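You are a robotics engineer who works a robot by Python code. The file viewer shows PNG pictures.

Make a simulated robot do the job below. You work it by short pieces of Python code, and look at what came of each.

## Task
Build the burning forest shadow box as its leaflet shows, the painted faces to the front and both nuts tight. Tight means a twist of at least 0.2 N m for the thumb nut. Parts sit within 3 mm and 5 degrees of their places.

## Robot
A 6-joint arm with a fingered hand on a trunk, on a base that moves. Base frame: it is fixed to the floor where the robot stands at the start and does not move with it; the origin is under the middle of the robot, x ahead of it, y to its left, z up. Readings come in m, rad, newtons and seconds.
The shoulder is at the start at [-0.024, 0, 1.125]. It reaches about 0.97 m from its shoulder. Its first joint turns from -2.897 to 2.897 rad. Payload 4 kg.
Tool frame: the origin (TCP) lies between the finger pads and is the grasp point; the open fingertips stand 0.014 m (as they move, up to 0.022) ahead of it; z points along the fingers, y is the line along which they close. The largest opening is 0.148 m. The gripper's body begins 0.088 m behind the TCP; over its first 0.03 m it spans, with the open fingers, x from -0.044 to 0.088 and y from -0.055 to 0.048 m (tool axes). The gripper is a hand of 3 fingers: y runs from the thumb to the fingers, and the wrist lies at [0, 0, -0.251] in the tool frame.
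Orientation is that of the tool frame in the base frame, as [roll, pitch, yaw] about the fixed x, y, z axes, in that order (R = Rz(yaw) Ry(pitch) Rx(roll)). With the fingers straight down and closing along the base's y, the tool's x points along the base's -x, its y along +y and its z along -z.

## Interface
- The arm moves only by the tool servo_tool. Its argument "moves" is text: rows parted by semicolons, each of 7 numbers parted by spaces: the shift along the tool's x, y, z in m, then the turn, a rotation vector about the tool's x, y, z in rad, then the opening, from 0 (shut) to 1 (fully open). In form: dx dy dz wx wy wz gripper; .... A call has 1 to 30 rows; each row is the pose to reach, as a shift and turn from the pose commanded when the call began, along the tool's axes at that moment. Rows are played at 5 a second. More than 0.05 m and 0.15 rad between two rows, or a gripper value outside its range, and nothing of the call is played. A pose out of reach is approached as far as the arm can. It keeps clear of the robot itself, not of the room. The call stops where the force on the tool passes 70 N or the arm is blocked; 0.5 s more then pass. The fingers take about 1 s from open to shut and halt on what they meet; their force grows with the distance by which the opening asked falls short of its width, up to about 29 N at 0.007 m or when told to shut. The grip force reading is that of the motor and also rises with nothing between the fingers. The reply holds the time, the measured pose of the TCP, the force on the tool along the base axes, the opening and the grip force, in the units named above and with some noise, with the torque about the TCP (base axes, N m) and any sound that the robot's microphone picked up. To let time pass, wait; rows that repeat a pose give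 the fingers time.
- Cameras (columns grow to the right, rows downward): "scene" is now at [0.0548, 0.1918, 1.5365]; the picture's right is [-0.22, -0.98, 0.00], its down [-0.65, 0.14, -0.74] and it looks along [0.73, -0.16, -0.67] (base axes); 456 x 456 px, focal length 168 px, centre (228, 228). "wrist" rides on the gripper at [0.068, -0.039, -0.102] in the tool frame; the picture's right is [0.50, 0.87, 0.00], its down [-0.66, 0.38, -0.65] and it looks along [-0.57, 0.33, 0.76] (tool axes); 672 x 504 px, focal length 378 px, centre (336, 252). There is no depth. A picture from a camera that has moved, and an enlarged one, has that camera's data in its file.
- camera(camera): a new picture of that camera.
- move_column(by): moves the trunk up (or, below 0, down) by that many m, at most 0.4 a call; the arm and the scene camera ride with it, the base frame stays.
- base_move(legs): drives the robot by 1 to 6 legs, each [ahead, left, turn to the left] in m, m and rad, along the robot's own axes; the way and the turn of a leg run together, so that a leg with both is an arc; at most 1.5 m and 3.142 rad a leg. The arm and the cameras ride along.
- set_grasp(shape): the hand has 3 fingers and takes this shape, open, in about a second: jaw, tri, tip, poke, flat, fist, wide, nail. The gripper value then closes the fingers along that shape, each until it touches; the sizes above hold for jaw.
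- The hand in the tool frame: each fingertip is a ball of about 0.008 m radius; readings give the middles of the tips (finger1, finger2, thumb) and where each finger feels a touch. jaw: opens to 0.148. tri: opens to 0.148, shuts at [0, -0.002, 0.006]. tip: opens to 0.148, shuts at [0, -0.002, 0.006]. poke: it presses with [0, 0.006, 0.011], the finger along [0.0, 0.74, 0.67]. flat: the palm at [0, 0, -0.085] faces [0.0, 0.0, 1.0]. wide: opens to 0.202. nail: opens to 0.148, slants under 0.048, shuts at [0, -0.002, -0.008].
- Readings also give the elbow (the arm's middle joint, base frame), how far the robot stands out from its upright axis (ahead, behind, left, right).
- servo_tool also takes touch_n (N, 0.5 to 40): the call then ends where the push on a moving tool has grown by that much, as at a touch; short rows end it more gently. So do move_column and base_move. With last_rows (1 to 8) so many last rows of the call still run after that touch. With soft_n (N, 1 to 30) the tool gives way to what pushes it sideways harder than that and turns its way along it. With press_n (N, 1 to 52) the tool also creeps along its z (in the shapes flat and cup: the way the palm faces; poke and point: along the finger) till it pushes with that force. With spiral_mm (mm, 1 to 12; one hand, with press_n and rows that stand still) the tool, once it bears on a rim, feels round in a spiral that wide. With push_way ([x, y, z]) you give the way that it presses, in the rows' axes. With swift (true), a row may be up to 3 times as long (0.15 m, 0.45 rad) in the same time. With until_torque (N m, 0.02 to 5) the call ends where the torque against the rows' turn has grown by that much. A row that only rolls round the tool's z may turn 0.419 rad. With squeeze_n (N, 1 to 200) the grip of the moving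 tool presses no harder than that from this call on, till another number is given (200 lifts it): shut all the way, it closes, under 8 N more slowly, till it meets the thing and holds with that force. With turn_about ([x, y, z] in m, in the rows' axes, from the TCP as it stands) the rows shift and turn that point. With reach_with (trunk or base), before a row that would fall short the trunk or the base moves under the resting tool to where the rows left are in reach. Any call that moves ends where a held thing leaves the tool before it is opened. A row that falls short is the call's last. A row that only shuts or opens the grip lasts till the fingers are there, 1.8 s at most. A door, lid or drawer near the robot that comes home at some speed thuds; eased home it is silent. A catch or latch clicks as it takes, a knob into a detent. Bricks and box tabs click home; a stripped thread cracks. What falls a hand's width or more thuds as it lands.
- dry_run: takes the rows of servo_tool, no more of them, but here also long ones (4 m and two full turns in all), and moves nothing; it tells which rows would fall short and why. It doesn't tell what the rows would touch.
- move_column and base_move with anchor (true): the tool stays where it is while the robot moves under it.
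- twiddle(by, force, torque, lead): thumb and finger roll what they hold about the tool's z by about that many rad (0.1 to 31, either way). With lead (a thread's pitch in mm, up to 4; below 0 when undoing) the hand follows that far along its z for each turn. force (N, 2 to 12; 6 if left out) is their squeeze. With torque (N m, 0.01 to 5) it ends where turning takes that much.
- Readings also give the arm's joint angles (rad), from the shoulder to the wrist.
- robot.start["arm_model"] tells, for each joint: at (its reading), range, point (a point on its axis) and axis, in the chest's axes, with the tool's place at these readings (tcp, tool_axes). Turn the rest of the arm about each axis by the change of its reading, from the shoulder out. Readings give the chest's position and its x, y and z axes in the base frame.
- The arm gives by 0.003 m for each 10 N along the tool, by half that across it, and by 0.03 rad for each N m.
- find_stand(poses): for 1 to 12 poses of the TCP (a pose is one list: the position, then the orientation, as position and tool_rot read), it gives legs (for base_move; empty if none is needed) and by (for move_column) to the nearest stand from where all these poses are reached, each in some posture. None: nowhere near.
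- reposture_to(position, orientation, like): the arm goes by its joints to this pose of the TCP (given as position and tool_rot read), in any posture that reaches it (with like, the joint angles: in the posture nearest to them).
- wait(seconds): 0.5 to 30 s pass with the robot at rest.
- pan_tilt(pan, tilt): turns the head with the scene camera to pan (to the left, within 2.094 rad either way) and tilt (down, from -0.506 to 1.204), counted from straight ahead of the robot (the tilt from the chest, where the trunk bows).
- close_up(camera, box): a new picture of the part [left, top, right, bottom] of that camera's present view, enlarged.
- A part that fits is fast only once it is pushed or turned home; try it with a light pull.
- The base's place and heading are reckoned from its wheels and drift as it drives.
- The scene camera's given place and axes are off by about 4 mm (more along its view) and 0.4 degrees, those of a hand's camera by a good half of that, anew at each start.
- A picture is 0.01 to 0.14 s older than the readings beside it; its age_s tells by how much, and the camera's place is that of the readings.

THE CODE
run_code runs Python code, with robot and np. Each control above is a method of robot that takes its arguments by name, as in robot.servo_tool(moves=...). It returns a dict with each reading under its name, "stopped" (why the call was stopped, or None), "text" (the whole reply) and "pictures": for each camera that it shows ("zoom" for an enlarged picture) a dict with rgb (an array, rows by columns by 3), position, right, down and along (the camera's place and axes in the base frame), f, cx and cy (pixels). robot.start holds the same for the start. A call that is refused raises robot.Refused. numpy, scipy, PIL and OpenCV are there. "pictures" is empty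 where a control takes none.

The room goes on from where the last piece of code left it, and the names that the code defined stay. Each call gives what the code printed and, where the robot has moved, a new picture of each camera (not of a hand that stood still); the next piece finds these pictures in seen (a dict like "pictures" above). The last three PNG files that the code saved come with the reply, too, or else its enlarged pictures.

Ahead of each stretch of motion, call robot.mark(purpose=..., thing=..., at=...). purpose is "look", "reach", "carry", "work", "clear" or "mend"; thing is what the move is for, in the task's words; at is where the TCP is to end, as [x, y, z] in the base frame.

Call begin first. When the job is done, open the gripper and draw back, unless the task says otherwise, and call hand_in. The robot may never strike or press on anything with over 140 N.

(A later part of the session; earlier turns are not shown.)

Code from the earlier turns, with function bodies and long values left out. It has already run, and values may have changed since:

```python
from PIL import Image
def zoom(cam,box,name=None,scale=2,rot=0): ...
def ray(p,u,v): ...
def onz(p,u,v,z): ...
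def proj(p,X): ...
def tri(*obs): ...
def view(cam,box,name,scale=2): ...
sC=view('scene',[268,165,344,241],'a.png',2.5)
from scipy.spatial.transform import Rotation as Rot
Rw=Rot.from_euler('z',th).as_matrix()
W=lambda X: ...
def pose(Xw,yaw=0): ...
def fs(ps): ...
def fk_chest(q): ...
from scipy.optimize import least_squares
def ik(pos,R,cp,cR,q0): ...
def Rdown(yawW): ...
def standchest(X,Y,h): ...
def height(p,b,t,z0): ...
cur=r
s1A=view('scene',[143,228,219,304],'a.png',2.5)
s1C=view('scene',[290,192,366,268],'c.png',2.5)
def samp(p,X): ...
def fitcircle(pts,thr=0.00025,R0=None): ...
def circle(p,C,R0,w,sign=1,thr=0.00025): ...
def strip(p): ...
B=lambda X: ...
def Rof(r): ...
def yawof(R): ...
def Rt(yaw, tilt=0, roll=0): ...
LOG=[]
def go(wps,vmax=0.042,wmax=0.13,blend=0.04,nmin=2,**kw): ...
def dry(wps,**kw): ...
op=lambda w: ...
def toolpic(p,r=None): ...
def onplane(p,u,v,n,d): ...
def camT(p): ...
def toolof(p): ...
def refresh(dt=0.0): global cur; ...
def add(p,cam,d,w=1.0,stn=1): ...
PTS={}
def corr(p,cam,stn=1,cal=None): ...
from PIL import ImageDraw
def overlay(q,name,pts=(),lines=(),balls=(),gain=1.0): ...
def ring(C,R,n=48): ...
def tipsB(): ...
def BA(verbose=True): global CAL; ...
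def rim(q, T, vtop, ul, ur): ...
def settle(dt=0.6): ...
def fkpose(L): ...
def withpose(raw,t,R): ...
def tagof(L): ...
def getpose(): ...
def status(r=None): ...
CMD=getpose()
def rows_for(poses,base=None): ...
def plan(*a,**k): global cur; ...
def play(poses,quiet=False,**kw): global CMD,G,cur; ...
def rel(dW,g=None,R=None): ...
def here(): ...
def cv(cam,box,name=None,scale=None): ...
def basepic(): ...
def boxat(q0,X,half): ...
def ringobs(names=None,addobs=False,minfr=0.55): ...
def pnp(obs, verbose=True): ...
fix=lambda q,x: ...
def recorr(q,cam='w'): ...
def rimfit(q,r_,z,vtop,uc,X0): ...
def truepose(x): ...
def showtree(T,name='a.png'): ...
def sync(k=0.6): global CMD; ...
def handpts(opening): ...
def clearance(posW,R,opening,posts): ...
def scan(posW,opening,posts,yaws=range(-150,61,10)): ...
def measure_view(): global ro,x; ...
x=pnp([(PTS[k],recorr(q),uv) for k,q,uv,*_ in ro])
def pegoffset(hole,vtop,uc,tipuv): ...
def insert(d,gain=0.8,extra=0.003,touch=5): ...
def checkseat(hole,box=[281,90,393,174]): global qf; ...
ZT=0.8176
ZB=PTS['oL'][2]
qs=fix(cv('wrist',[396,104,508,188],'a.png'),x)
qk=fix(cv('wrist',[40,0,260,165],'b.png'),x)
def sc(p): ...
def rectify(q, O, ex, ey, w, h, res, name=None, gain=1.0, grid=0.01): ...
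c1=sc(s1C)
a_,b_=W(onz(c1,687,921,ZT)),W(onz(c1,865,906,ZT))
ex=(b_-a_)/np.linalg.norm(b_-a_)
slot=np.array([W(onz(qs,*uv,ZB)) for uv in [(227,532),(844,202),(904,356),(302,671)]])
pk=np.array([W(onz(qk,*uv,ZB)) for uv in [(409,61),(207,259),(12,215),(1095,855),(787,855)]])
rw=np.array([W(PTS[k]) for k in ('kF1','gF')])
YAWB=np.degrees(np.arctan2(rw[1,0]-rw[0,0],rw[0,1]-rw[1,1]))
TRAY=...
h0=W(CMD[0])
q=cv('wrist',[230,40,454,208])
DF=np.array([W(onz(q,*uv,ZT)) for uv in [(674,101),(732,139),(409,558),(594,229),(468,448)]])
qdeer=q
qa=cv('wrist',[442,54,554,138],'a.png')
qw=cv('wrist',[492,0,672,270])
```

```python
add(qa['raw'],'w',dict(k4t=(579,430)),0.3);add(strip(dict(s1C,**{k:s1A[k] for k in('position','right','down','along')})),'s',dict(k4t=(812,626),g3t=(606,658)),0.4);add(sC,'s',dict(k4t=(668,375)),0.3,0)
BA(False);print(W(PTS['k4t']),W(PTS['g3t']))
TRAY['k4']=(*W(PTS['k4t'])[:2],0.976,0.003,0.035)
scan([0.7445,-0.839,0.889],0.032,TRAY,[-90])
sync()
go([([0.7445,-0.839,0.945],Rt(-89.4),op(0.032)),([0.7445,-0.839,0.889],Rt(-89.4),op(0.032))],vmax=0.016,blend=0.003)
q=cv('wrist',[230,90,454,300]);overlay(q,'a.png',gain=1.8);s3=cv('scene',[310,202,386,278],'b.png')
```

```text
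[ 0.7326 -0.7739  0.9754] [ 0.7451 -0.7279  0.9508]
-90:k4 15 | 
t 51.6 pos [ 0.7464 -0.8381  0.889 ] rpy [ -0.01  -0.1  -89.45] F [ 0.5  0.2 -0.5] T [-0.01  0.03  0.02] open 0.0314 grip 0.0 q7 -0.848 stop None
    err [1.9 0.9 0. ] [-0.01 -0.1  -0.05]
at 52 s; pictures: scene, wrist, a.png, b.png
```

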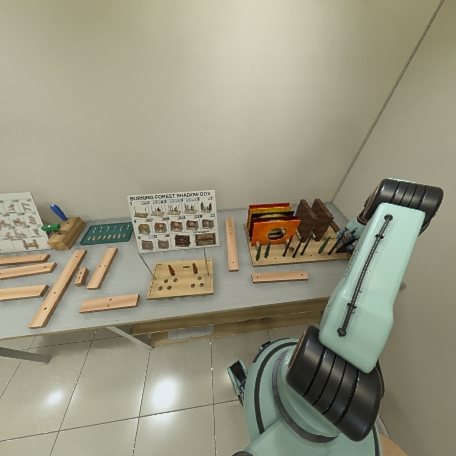

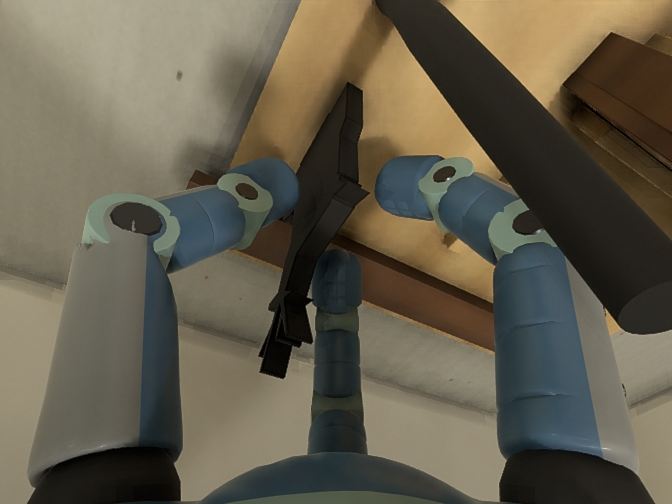

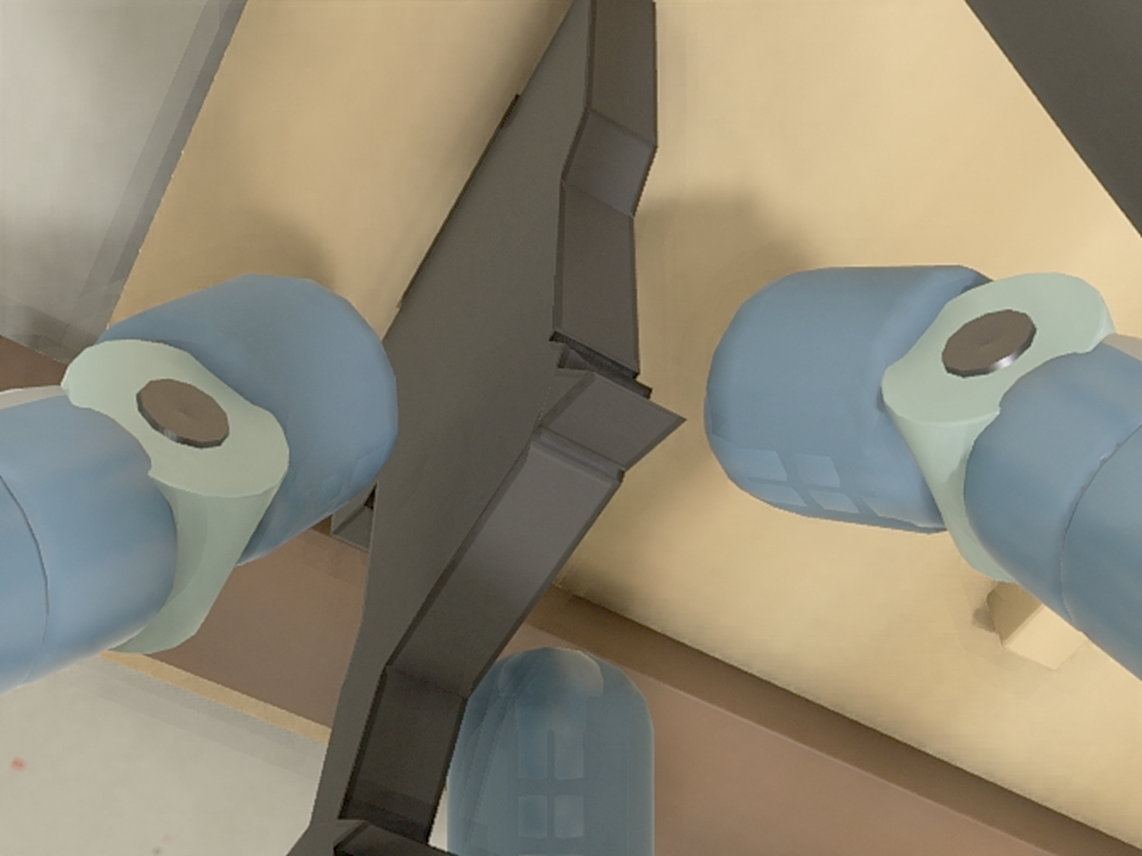

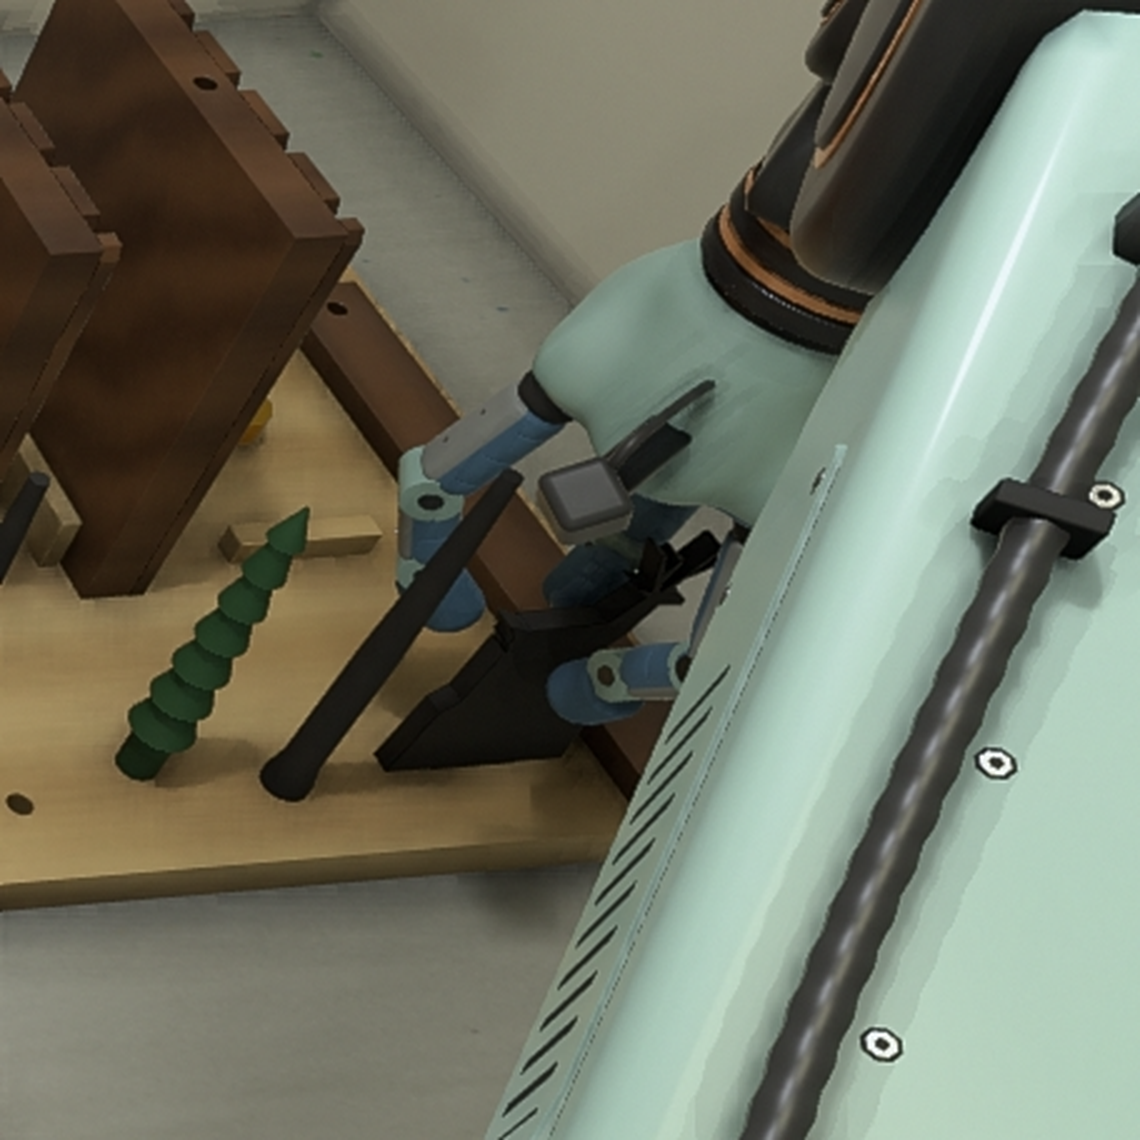

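```python
play([rel([-0.003,0,0],op(0.02)),rel([-0.003,0,0],0)],squeeze_n=14);print(cur['fingertips'])
q=cv('wrist',[260,60,420,260]);overlay(q,'a.png',gain=1.8,pts=[B(p_) for p_ in DF]);posegrip=getpose()
```

```text
t 52.9 pos [ 0.7427 -0.8388  0.8893] rpy [  0.09  -0.15 -89.57] F [-0.8  0.1 -0.4] T [-0.01 -0.02  0.02] open 0.0097 grip 3.4 q7 -0.853 stop None
    ['touch: [[0.0121, -0.0003, 0.0058], [-0.0092, -0.0008, 0.0065], [-0.0009, -0.0093, 0.0056]]']
    err [1.2 0.2 0.3] [ 0.09 -0.15 -0.17]
[[0.0118, 0.0068, 0.0061], [-0.0093, 0.0064, 0.0074], [-0.0003, -0.0145, 0.006]]
at 53 s; pictures: scene, wrist, a.png
```

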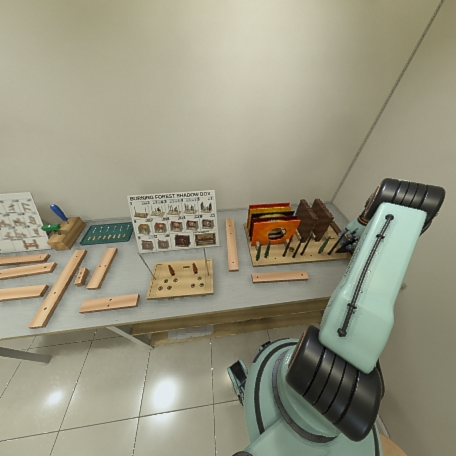

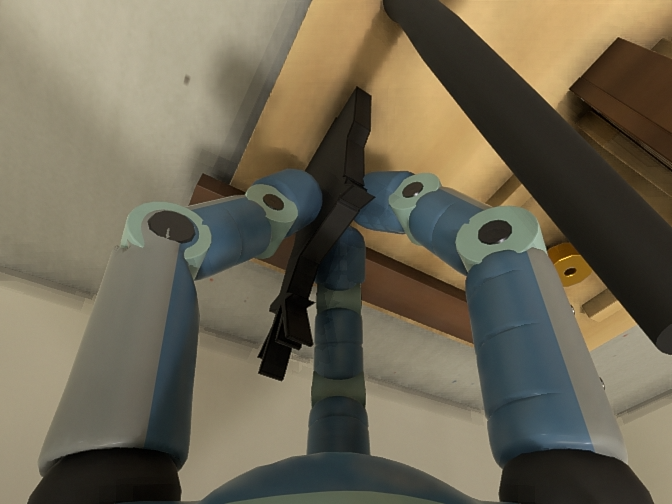

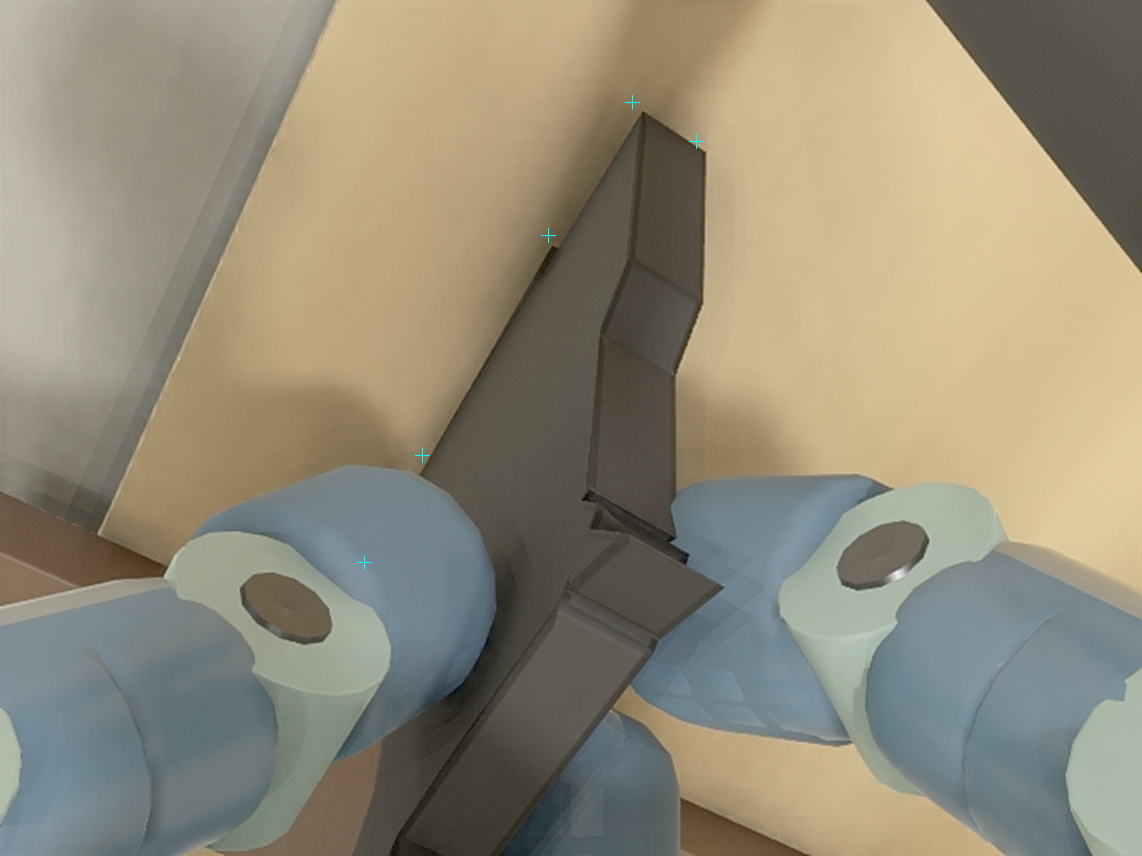

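```python
qn=cv('wrist',[514,222,626,306],'b.png');qg=q
robot.mark(purpose='carry',thing='deer',at=list(B([0.7146,-0.047,0.896])))
h0=W(CMD[0])
go([(h0+[0,0,0.025],CMD[1],None)],vmax=0.01)
q=cv('wrist',[260,60,420,260]);overlay(q,'a.png',gain=1.8);s3=cv('scene',[310,202,386,278],'c.png')
```

```text
t 54.3 pos [ 0.7412 -0.8387  0.9134] rpy [ -0.03  -0.05 -89.52] F [ 0.5  0.1 -0.2] T [-0.02  0.01 -0.01] open 0.0099 grip 14.2 q7 -0.853 stop None
    ['touch: [-, [-0.002, 0.0023, 0.0041], [0.0, -0.0081, 0.0046]]']
    err [-0.3  0.3 -0.6] [-0.03 -0.05 -0.12]
at 54 s; pictures: scene, wrist, b.png, a.png, c.png
```

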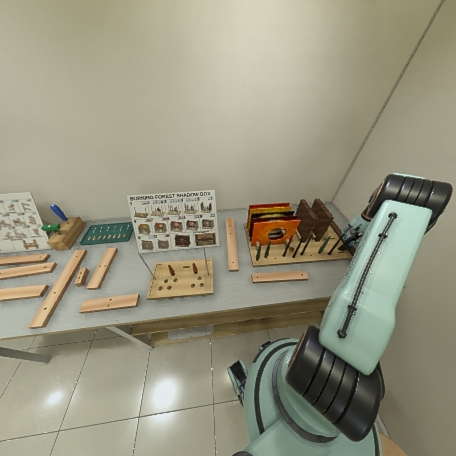

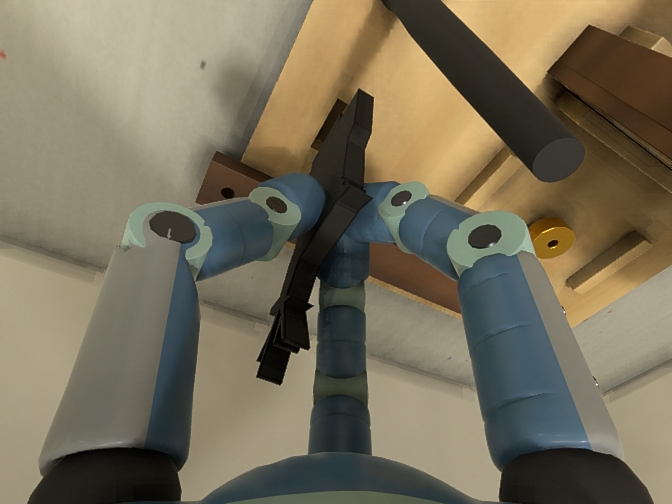

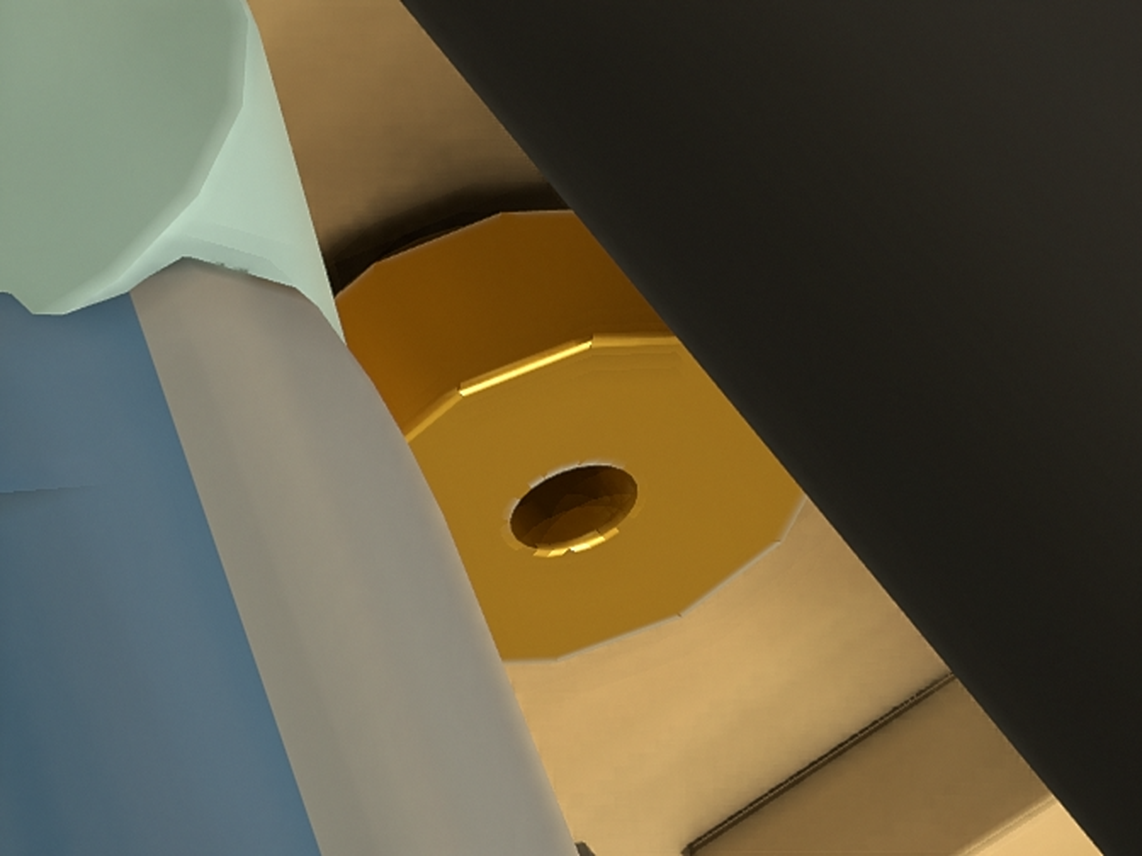

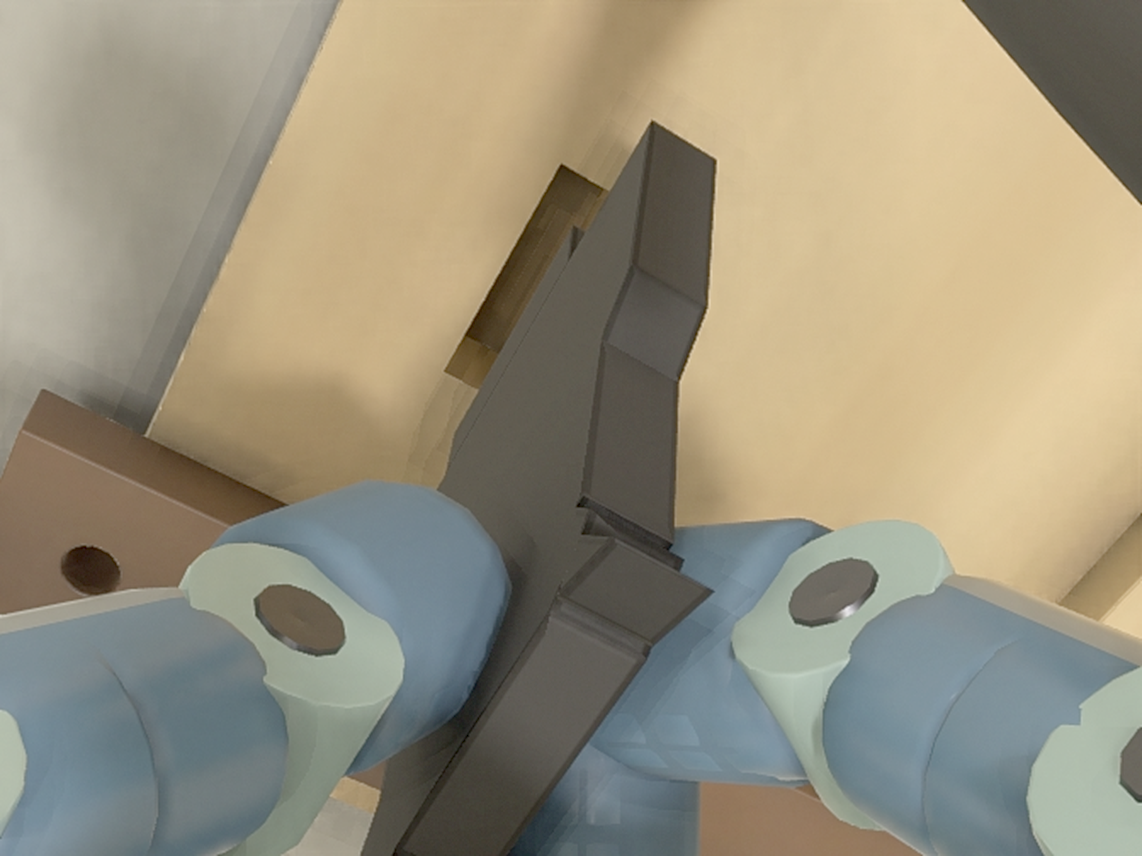

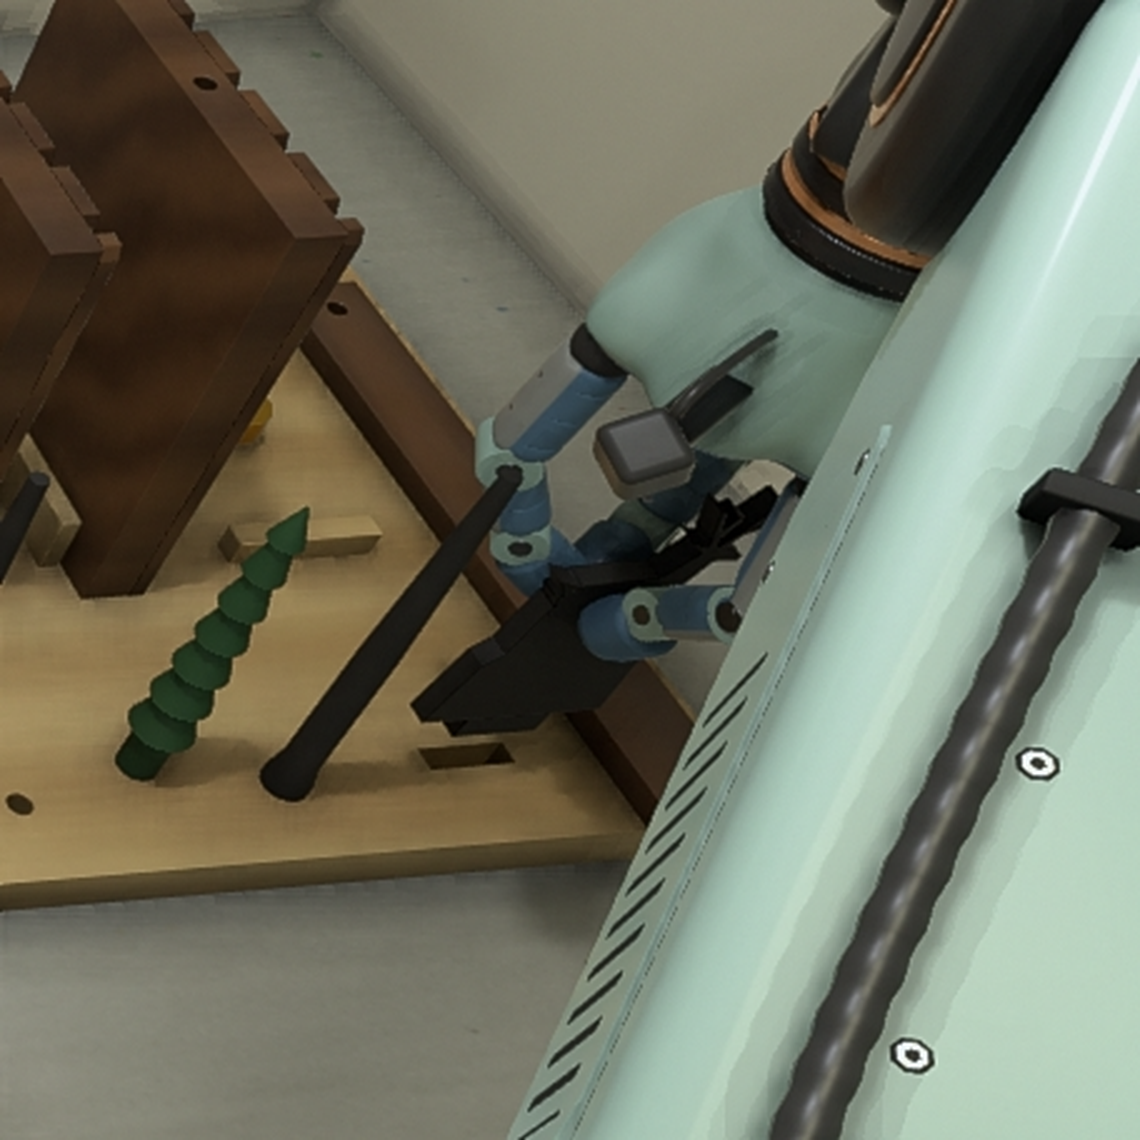

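```python
add(qn['raw'],'w',dict(nut2=(573,507)),0.2)
qn2=cv('wrist',[496,198,608,282],'b.png')
pre=corr(withpose(dict(f=378*2.4*1.7,cx=(336-202)*2.4*1.7,cy=(252-90)*2.4*1.7),*fkpose(LOG[-3])),'w');qd=recorr(qdeer)
DEER={}
for k,(a,b) in dict(tb=((776,452),(686,420)),tf=((694,406),(597,372)),sf=((680,217),(592,109)),sb=((739,258),(658,147)),lf=((654,283),(563,178)),lb=((718,319),(636,214)),nf=((497,709),(386,668))).items():
    X,e=tri((qd,*a),(pre,*b));print(k,W(X),np.round(e,5))
    # snap to the face planes along the first ray
    n=B([1,0.011,0]);DEER[k]=onplane(qd,*a,n,n@B(DF[0])+(0.008 if k[1]=='b' else 0));print('   ',W(DEER[k]))
S=slot.mean(0);h0=W(CMD[0]);zs=ZB+0.0717+0.012+0.006
tx,ty=S[0]+0.0040,S[1]+0.0037
go([([h0[0],h0[1],1.09],Rt(-89.4),None),([0.73,-0.4,1.09],None,None),([tx,ty,1.06],None,None),([tx,ty,0.95],None,None),([tx,ty,zs],Rt(-89.4),None)],blend=[0.025,0.05,0.04,0.01])
measure_view()
qf=fix(cv('wrist',[260,60,420,260]),x);overlay(qf,'a.png',gain=1.8,lines=[[B(p_) for p_ in slot[[0,1,2,3,0]]]])
```

```text
tb [ 0.7431 -0.815   0.8953] [0.0003 0.0003]
    [ 0.7429 -0.8152  0.8952]
tf [ 0.7358 -0.8158  0.8935] [0.0006 0.0006]
    [ 0.7349 -0.8156  0.8947]
sf [ 0.7358 -0.8141  0.8485] [0.0003 0.0003]
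    [ 0.7348 -0.8134  0.8516]
sb [ 0.7438 -0.8148  0.8462] [0.0003 0.0003]
    [ 0.7429 -0.8143  0.8488]
lf [ 0.7363 -0.8201  0.8516] [0.0002 0.0002]
    [ 0.7349 -0.8187  0.8571]
lb [ 0.7441 -0.8196  0.8516] [0.0003 0.0003]
    [ 0.7429 -0.8189  0.8549]
nf [ 0.7361 -0.8499  0.8924] [0.0003 0.0003]
    [ 0.7352 -0.8489  0.8945]
t 60.3 pos [ 0.7143 -0.0447  0.9138] rpy [  0.04  -0.06 -89.48] F [1.5 0.6 0.4] T [-0.02 -0.04  0.01] open 0.01 grip 14.4 q7 0.721 stop None
    ['touch: [-, [-0.0017, 0.0012, 0.004], [-0.0001, -0.0076, 0.0052]]']
    err [-0.4  2.4 -0.6] [ 0.04 -0.06 -0.08]
pnp 4 [-0.34  0.83  1.05 -0.84 -0.14  0.19] rms mm 0.014
at 60 s; pictures: scene, wrist, b.png, a.png
```

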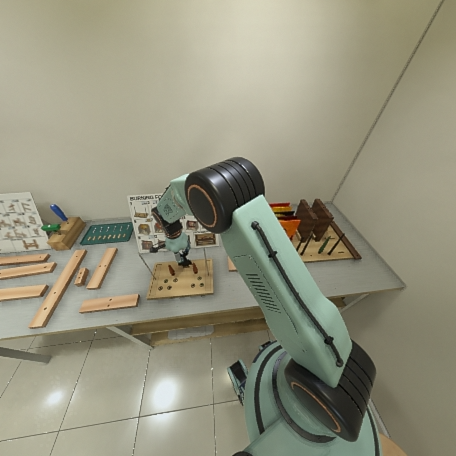

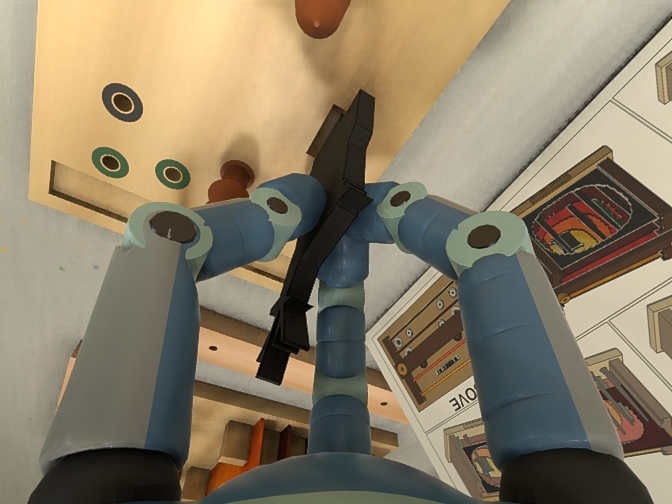

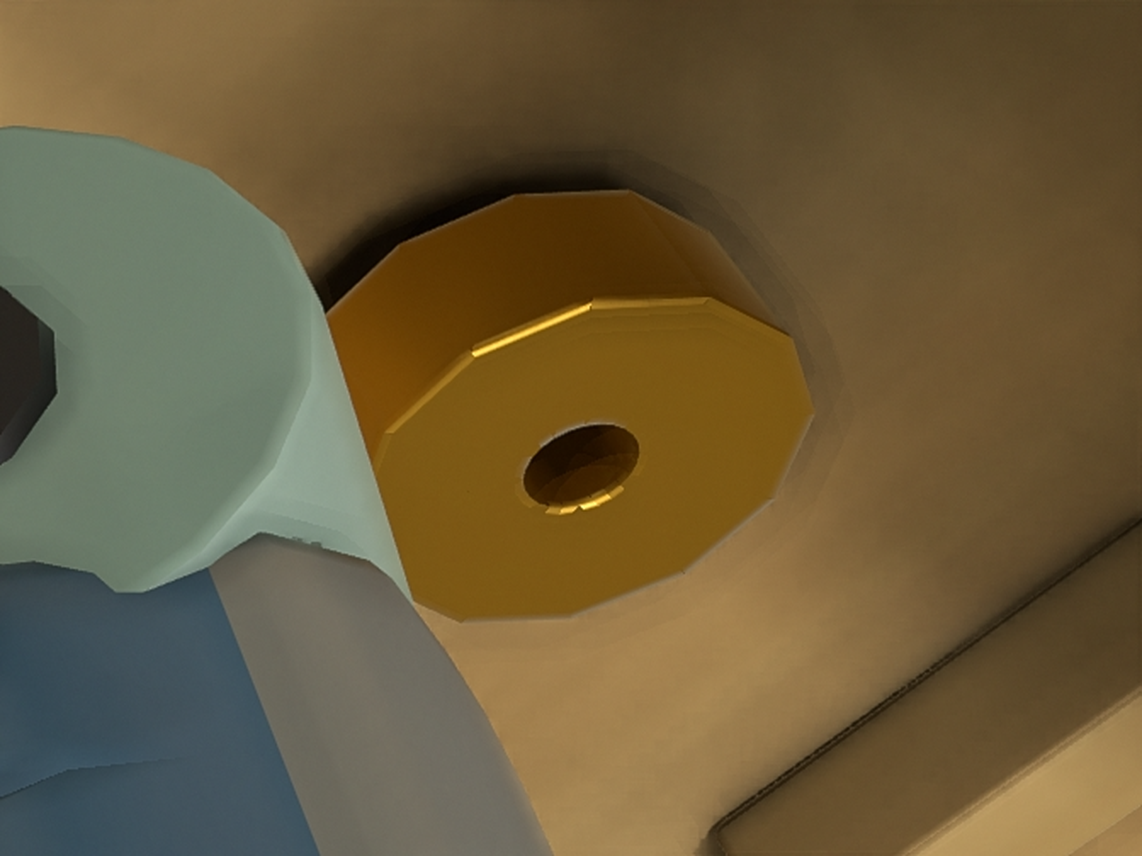

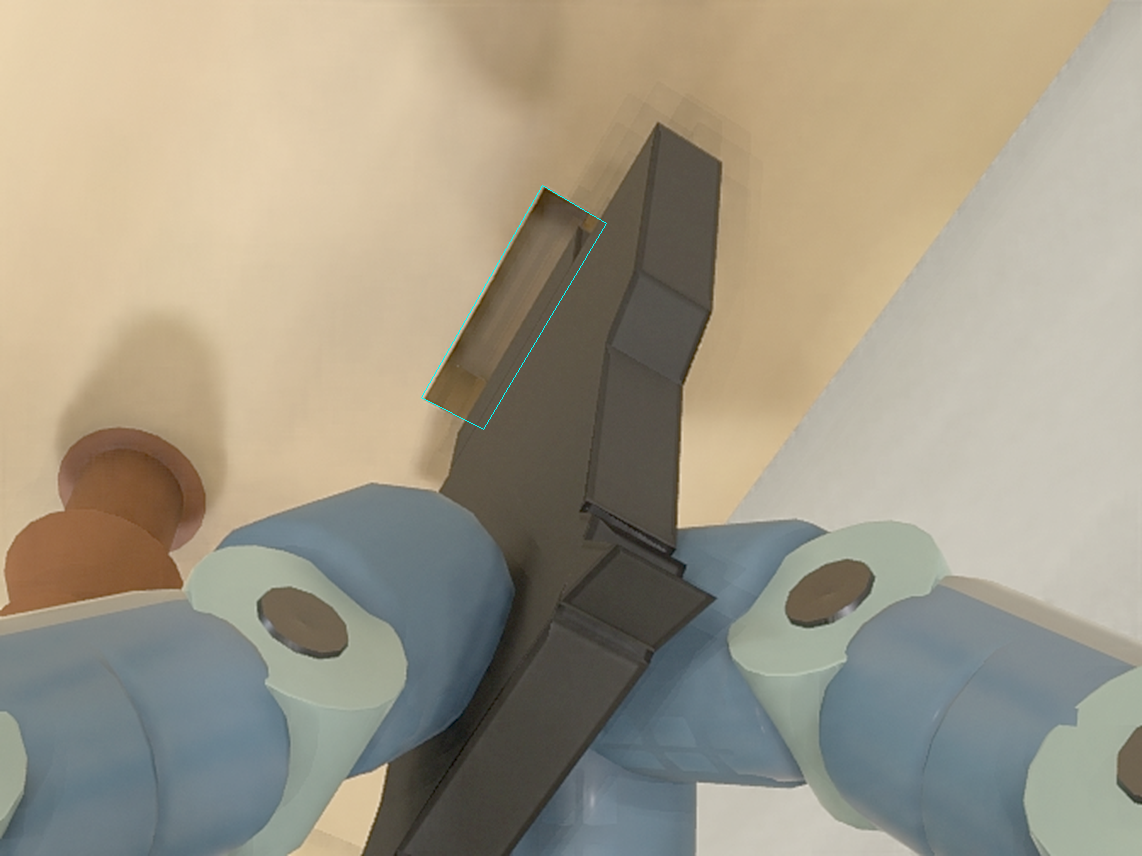

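```python
add(qn2['raw'],'w',dict(nut2=(581,466)),0.2)
def fitpose(obs,C0,t0,zsig=0.0007,rsig=0.03,verbose=True):
    # obs: (model point, pic, uv); pose = rotation about model point C0, which goes to t
    def T(x,X): return (np.array(X)-C0)@Rot.from_rotvec(x[3:]).as_matrix().T+x[:3]
    def f(x):
        r=[(proj(q,T(x,X))-uv)*np.linalg.norm(T(x,X)-q['position'])/q['f']/0.0002 for X,q,uv in obs]
        return np.concatenate(r+[[(x[2]-t0[2])/zsig],x[3:]/rsig])
    s=least_squares(f,np.r_[t0,0,0,0],x_scale=0.001,loss='soft_l1')
    if verbose: print('fit',W(s.x[:3]),'rot deg',np.degrees(W(s.x[3:])).round(2),'res mm',(s.fun[:-4]*0.2).round(2))
    return s.x,lambda X:T(s.x,X)
DEER.update(A=B(DF[0]),B=B(DF[1]),tl=B([0.7350,-0.8274,ZT-0.012]),tr=B([0.7353,-0.8574,ZT-0.012]))
C0=B([0.7391,-0.8424,ZT-0.012])
uvs=dict(A=(659,123),B=(722,162),sf=(640,267),sb=(713,310),lf=(609,344),lb=(685,382),tf=(619,544),tb=(717,597),nf=(396,854),tl=(579,228),tr=(459,434))
t,R=truepose(x);print(W(t))
xd,Td=fitpose([(DEER[k],qf,uv) for k,uv in uvs.items()],C0,B([S[0],S[1],t[2]-0.0717-0.012]),zsig=0.001)
print((S-W(xd[:3]))*1000)
```

```text
[ 0.7147 -0.0461  0.9136]
fit [ 0.7145 -0.0491  0.8333] rot deg [ 0.13 -3.52  0.37] res mm [-0.13  0.02  0.05  0.17  0.08  0.18 -0.1   0.13 -0.1   0.11 -0.03  0.03 -0.21 -0.43  0.19 -0.36  0.12  0.18  0.2  -0.61 -0.05 -0.17]
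[-3.9056 -1.6295 -8.6668]
at 60 s; pictures: none, as the robot has not moved
```

```python
uv0=dict(A=(643,112),B=(706,152),sf=(633,260),sb=(703,302),lf=(602,337),lb=(677,374),tf=(624,531),tb=(724,588),nf=(398,835))
x0,_=fitpose([(DEER[k],recorr(qg),uv) for k,uv in uv0.items()],C0,C0,zsig=0.001)
uv1=dict(A=(674,101),B=(732,139),sf=(680,217),sb=(739,258),lf=(654,283),lb=(718,319),tf=(694,406),tb=(776,452),nf=(497,709))
uv2=dict(sf=(592,109),sb=(658,147),lf=(563,178),lb=(636,214),tf=(597,372),tb=(686,420),nf=(386,668))
x1,_=fitpose([(DEER[k],pre,uv) for k,uv in uv2.items()],C0,C0,zsig=0.001)
x2,_=fitpose([(DEER[k],qf,uv) for k,uv in uvs.items() if k not in('tl','tr')],C0,B([S[0],S[1],t[2]-0.0717-0.012+0.001]),zsig=0.001)
for z in (0.829,0.831,0.833): print(z,W(onz(qf,579,228,z)),W(onz(qf,459,434,z)))
print(slot[[1,0]])
s3=cv('scene',[143,222,219,298],'b.png')
```

```text
fit [ 0.74   -0.8426  0.8055] rot deg [ 0.37 -1.51 -1.59] res mm [ 0.07 -0.08  0.01  0.07  0.13  0.06 -0.15  0.08  0.01 -0.12 -0.18 -0.12  0.05  0.09 -0.04 -0.16  0.05  0.16]
fit [ 0.739  -0.842   0.8051] rot deg [ 0.19  0.55 -0.57] res mm [ 0.06 -0.12 -0.02 -0.07  0.09  0.28 -0.12  0.03 -0.24 -0.03  0.25 -0.02 -0.03  0.03]
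fit [ 0.7142 -0.049   0.8322] rot deg [ 0.67 -3.17 -0.26] res mm [-0.04 -0.26  0.06 -0.05  0.16  0.22 -0.12  0.16 -0.05  0.12 -0.08  0.04 -0.12 -0.13  0.16 -0.05  0.06 -0.08]
0.829 [ 0.7113 -0.0361  0.829 ] [ 0.7118 -0.0662  0.829 ]
0.831 [ 0.7109 -0.0354  0.831 ] [ 0.7114 -0.0653  0.831 ]
0.833 [ 0.7105 -0.0348  0.833 ] [ 0.711  -0.0643  0.833 ]
[[ 0.7061 -0.0354  0.8246]
 [ 0.7063 -0.0663  0.8246]]
at 60 s; pictures: b.png
```

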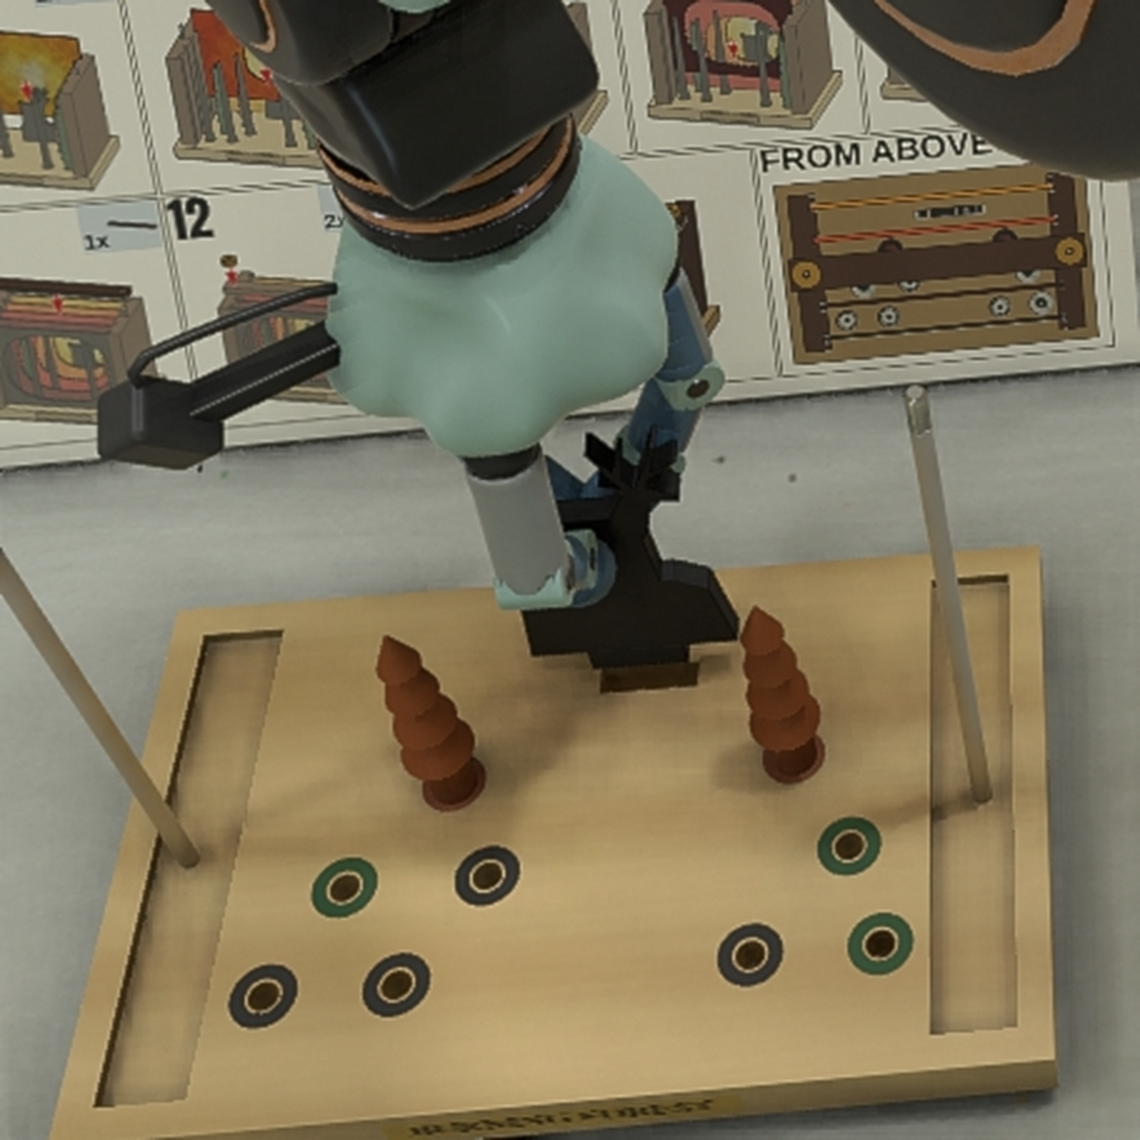

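```python
print(proj(s3,B(slot[1])),proj(s3,B(slot[0])))
a,e=tri((qf,579,228),(s3,594,668));b,e2=tri((qf,459,434),(s3,689,660));print(W(a),e,W(b),e2)
def moveheld(P,Pto,rotW=(0,0,0),gain=1.0):
    # commanded pose that takes the held point P (base) to Pto, turning by rotW (deg, W axes)
    t,R=truepose(x);D=Rot.from_rotvec(B(np.radians(rotW))).as_matrix()
    t2=Pto+D@(t-P)
    return W(CMD[0]+(t2-t)*np.array([gain,gain,1])),D@CMD[1]
tab=(a+b)/2+B([0.004,0,0]);print(W(tab))
p_,R_=moveheld(tab,B([S[0],S[1],ZB+0.003]),(-0.3,3.0,0))
go([(p_,R_,None)],vmax=0.005,nmin=3)
measure_view()
qf=fix(cv('wrist',[260,60,420,260]),x);overlay(qf,'a.png',gain=1.8,lines=[[B(p_) for p_ in slot[[0,1,2,3,0]]]]);s3=cv('scene',[143,222,219,298],'b.png')
```

```text
[598.091  691.4617] [696.5413 683.9462]
[ 0.7106 -0.0351  0.8316] [0.00022904688024734632, 0.00022904688024718694] [ 0.711  -0.0648  0.8317] [0.0002265139981758136, 0.00022651399817563722]
[ 0.7148 -0.0499  0.8317]
t 61.3 pos [ 0.7151 -0.0467  0.9096] rpy [ -2.77  -0.34 -89.52] F [-0.   1.1  0. ] T [0.   0.   0.02] open 0.01 grip 14.2 q7 0.679 stop None
    ['touch: [-, [-0.0015, 0.0019, 0.0042], [0.0006, -0.0078, 0.0043]]']
    err [ 0.4  0.8 -0.6] [ 0.24 -0.07 -0.13]
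pnp 4 [-0.12  0.48  0.37 -0.34  0.29  0.27] rms mm 0.018
at 61 s; pictures: scene, wrist, a.png, b.png
```

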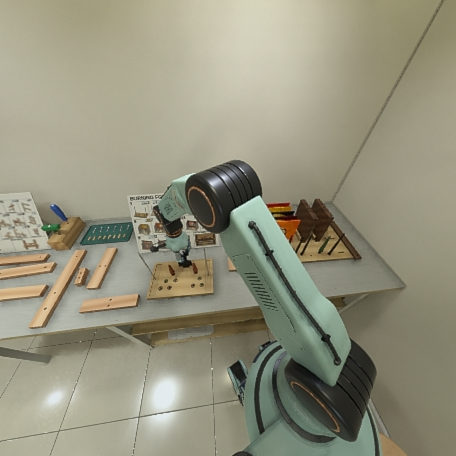

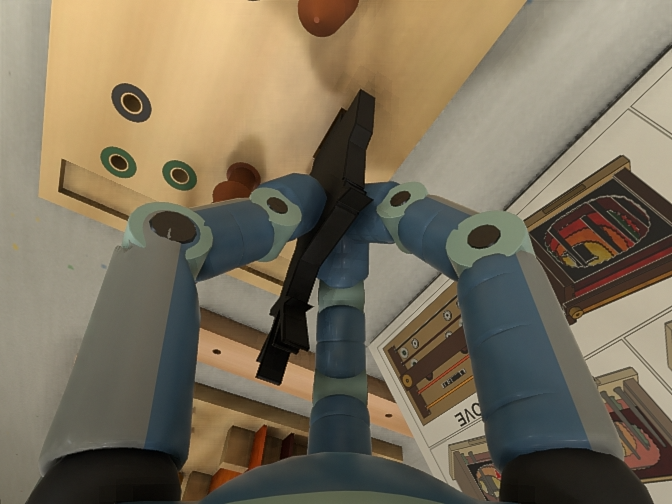

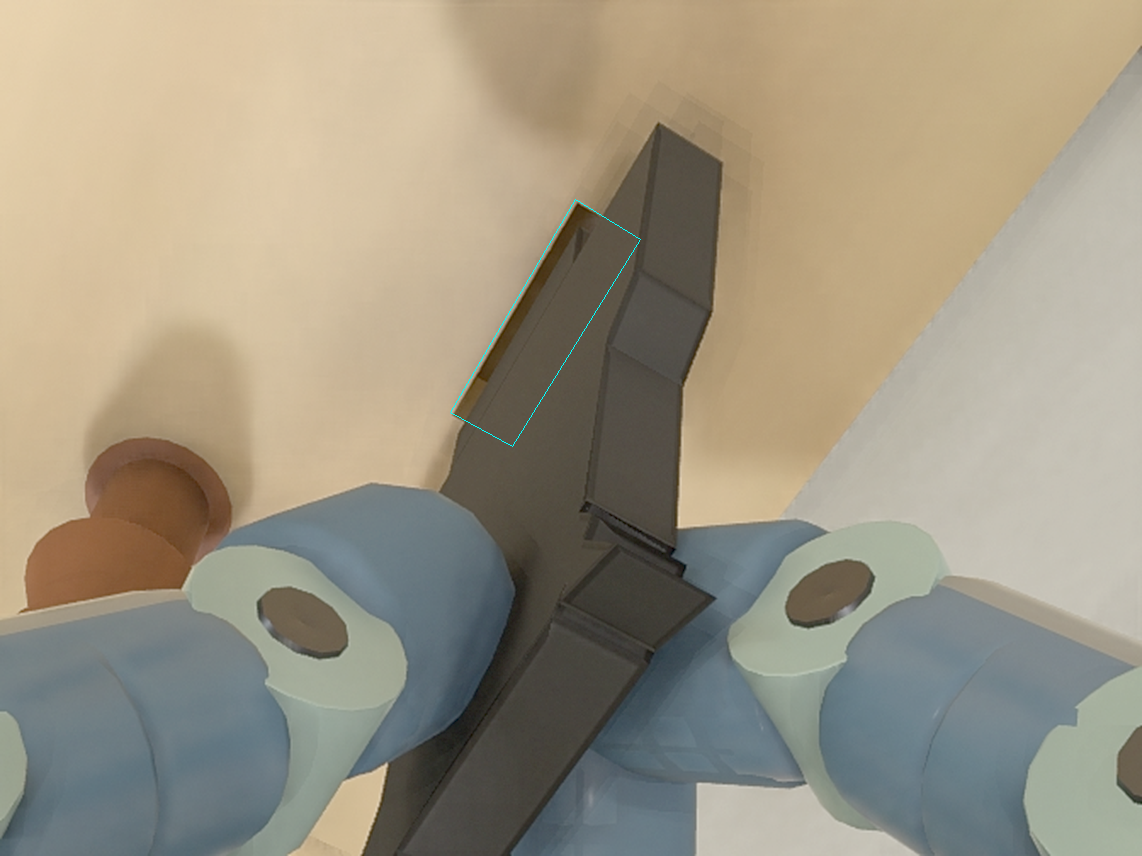

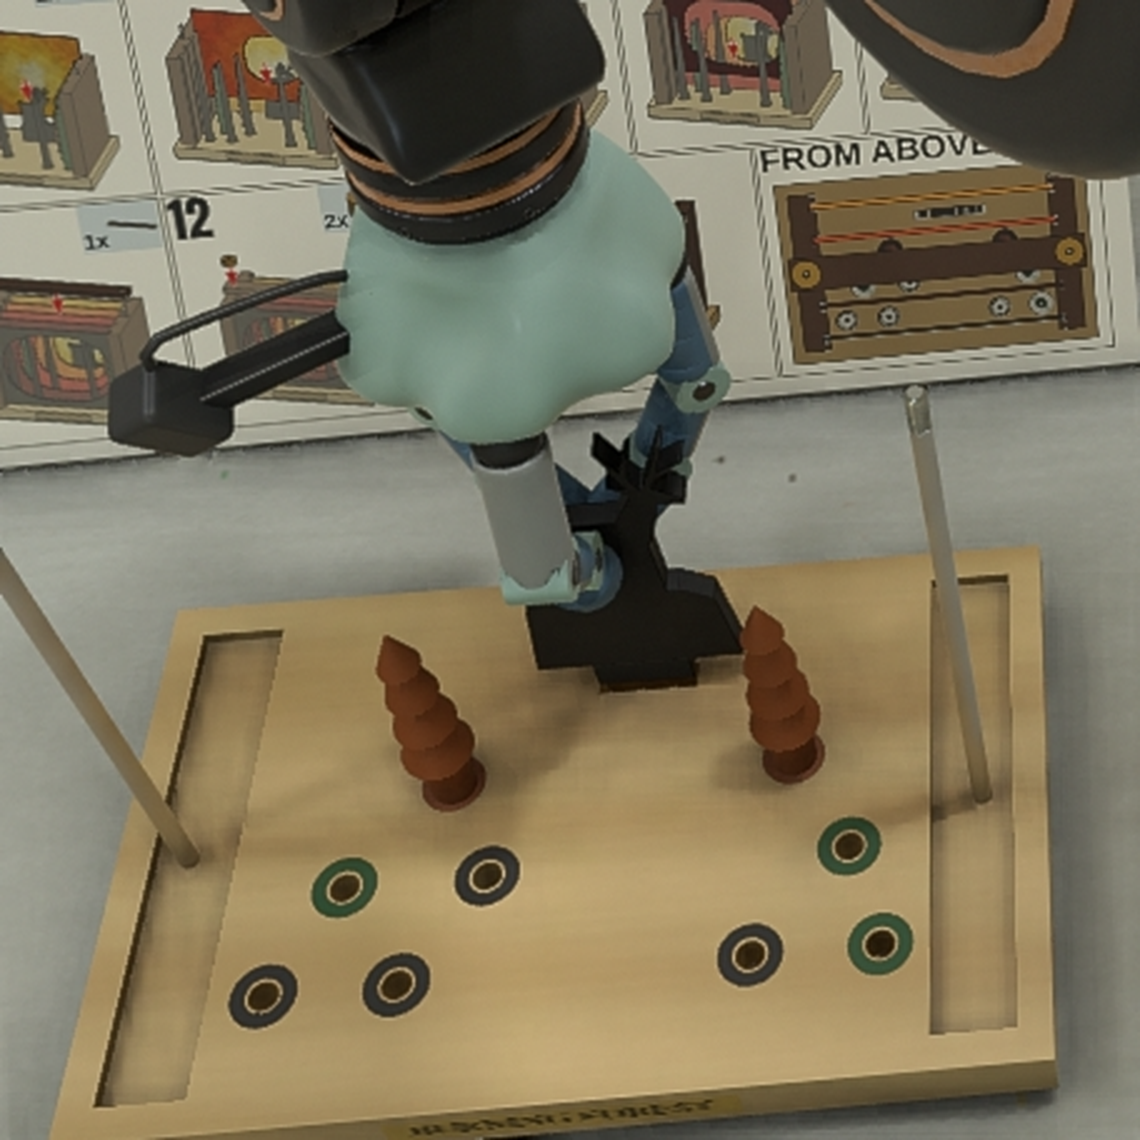

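```python
t2,R2=truepose(x);tab2=t2+R2@R.T@(tab-t);print(W(tab2),W(onz(qf,579,228,tab2[2])),W(onz(qf,459,434,tab2[2])))
d=S-W(tab2);print(d*1000)
insert(d)
measure_view();t3,R3=truepose(x);print('tab',W(t3+R3@R2.T@(tab2-t2)))
qf=fix(cv('wrist',[260,60,420,260]),x);overlay(qf,'a.png',gain=1.8,lines=[[B(p_) for p_ in slot[[0,1,2,3,0]]]]);s3=cv('scene',[143,222,219,298],'b.png')
```

```text
[ 0.7115 -0.0515  0.8278] [ 0.7075 -0.0369  0.8278] [ 0.708  -0.0667  0.8278]
[-0.9179  0.7716 -3.2071]
t 63.8 pos [ 0.7149 -0.0463  0.8942] rpy [ -2.74  -0.35 -89.46] F [ 0.1 -0.7  0.5] T [-0.01  0.01  0.01] open 0.0103 grip 13.9 q7 0.679 stop stopped in row 8: the force on the tool changed by as much as was asked; the commanded pose now lies on the row's line, as far along as the tool got
    ['touch: [-, [-0.0023, 0.0024, 0.0043], [0.0006, -0.0073, 0.0046]]', "stopped in row 8: the force on the tool changed by as much as was asked; the commanded pose now lies on the row's line, as far along as the tool got"]
    err [0. 0. 0.] [0. 0. 0.]
pnp 4 [ 0.37  0.87  0.5  -0.5   0.4   1.17] rms mm 0.034
tab [ 0.7121 -0.0512  0.8126]
at 64 s; pictures: scene, wrist, a.png, b.png
```

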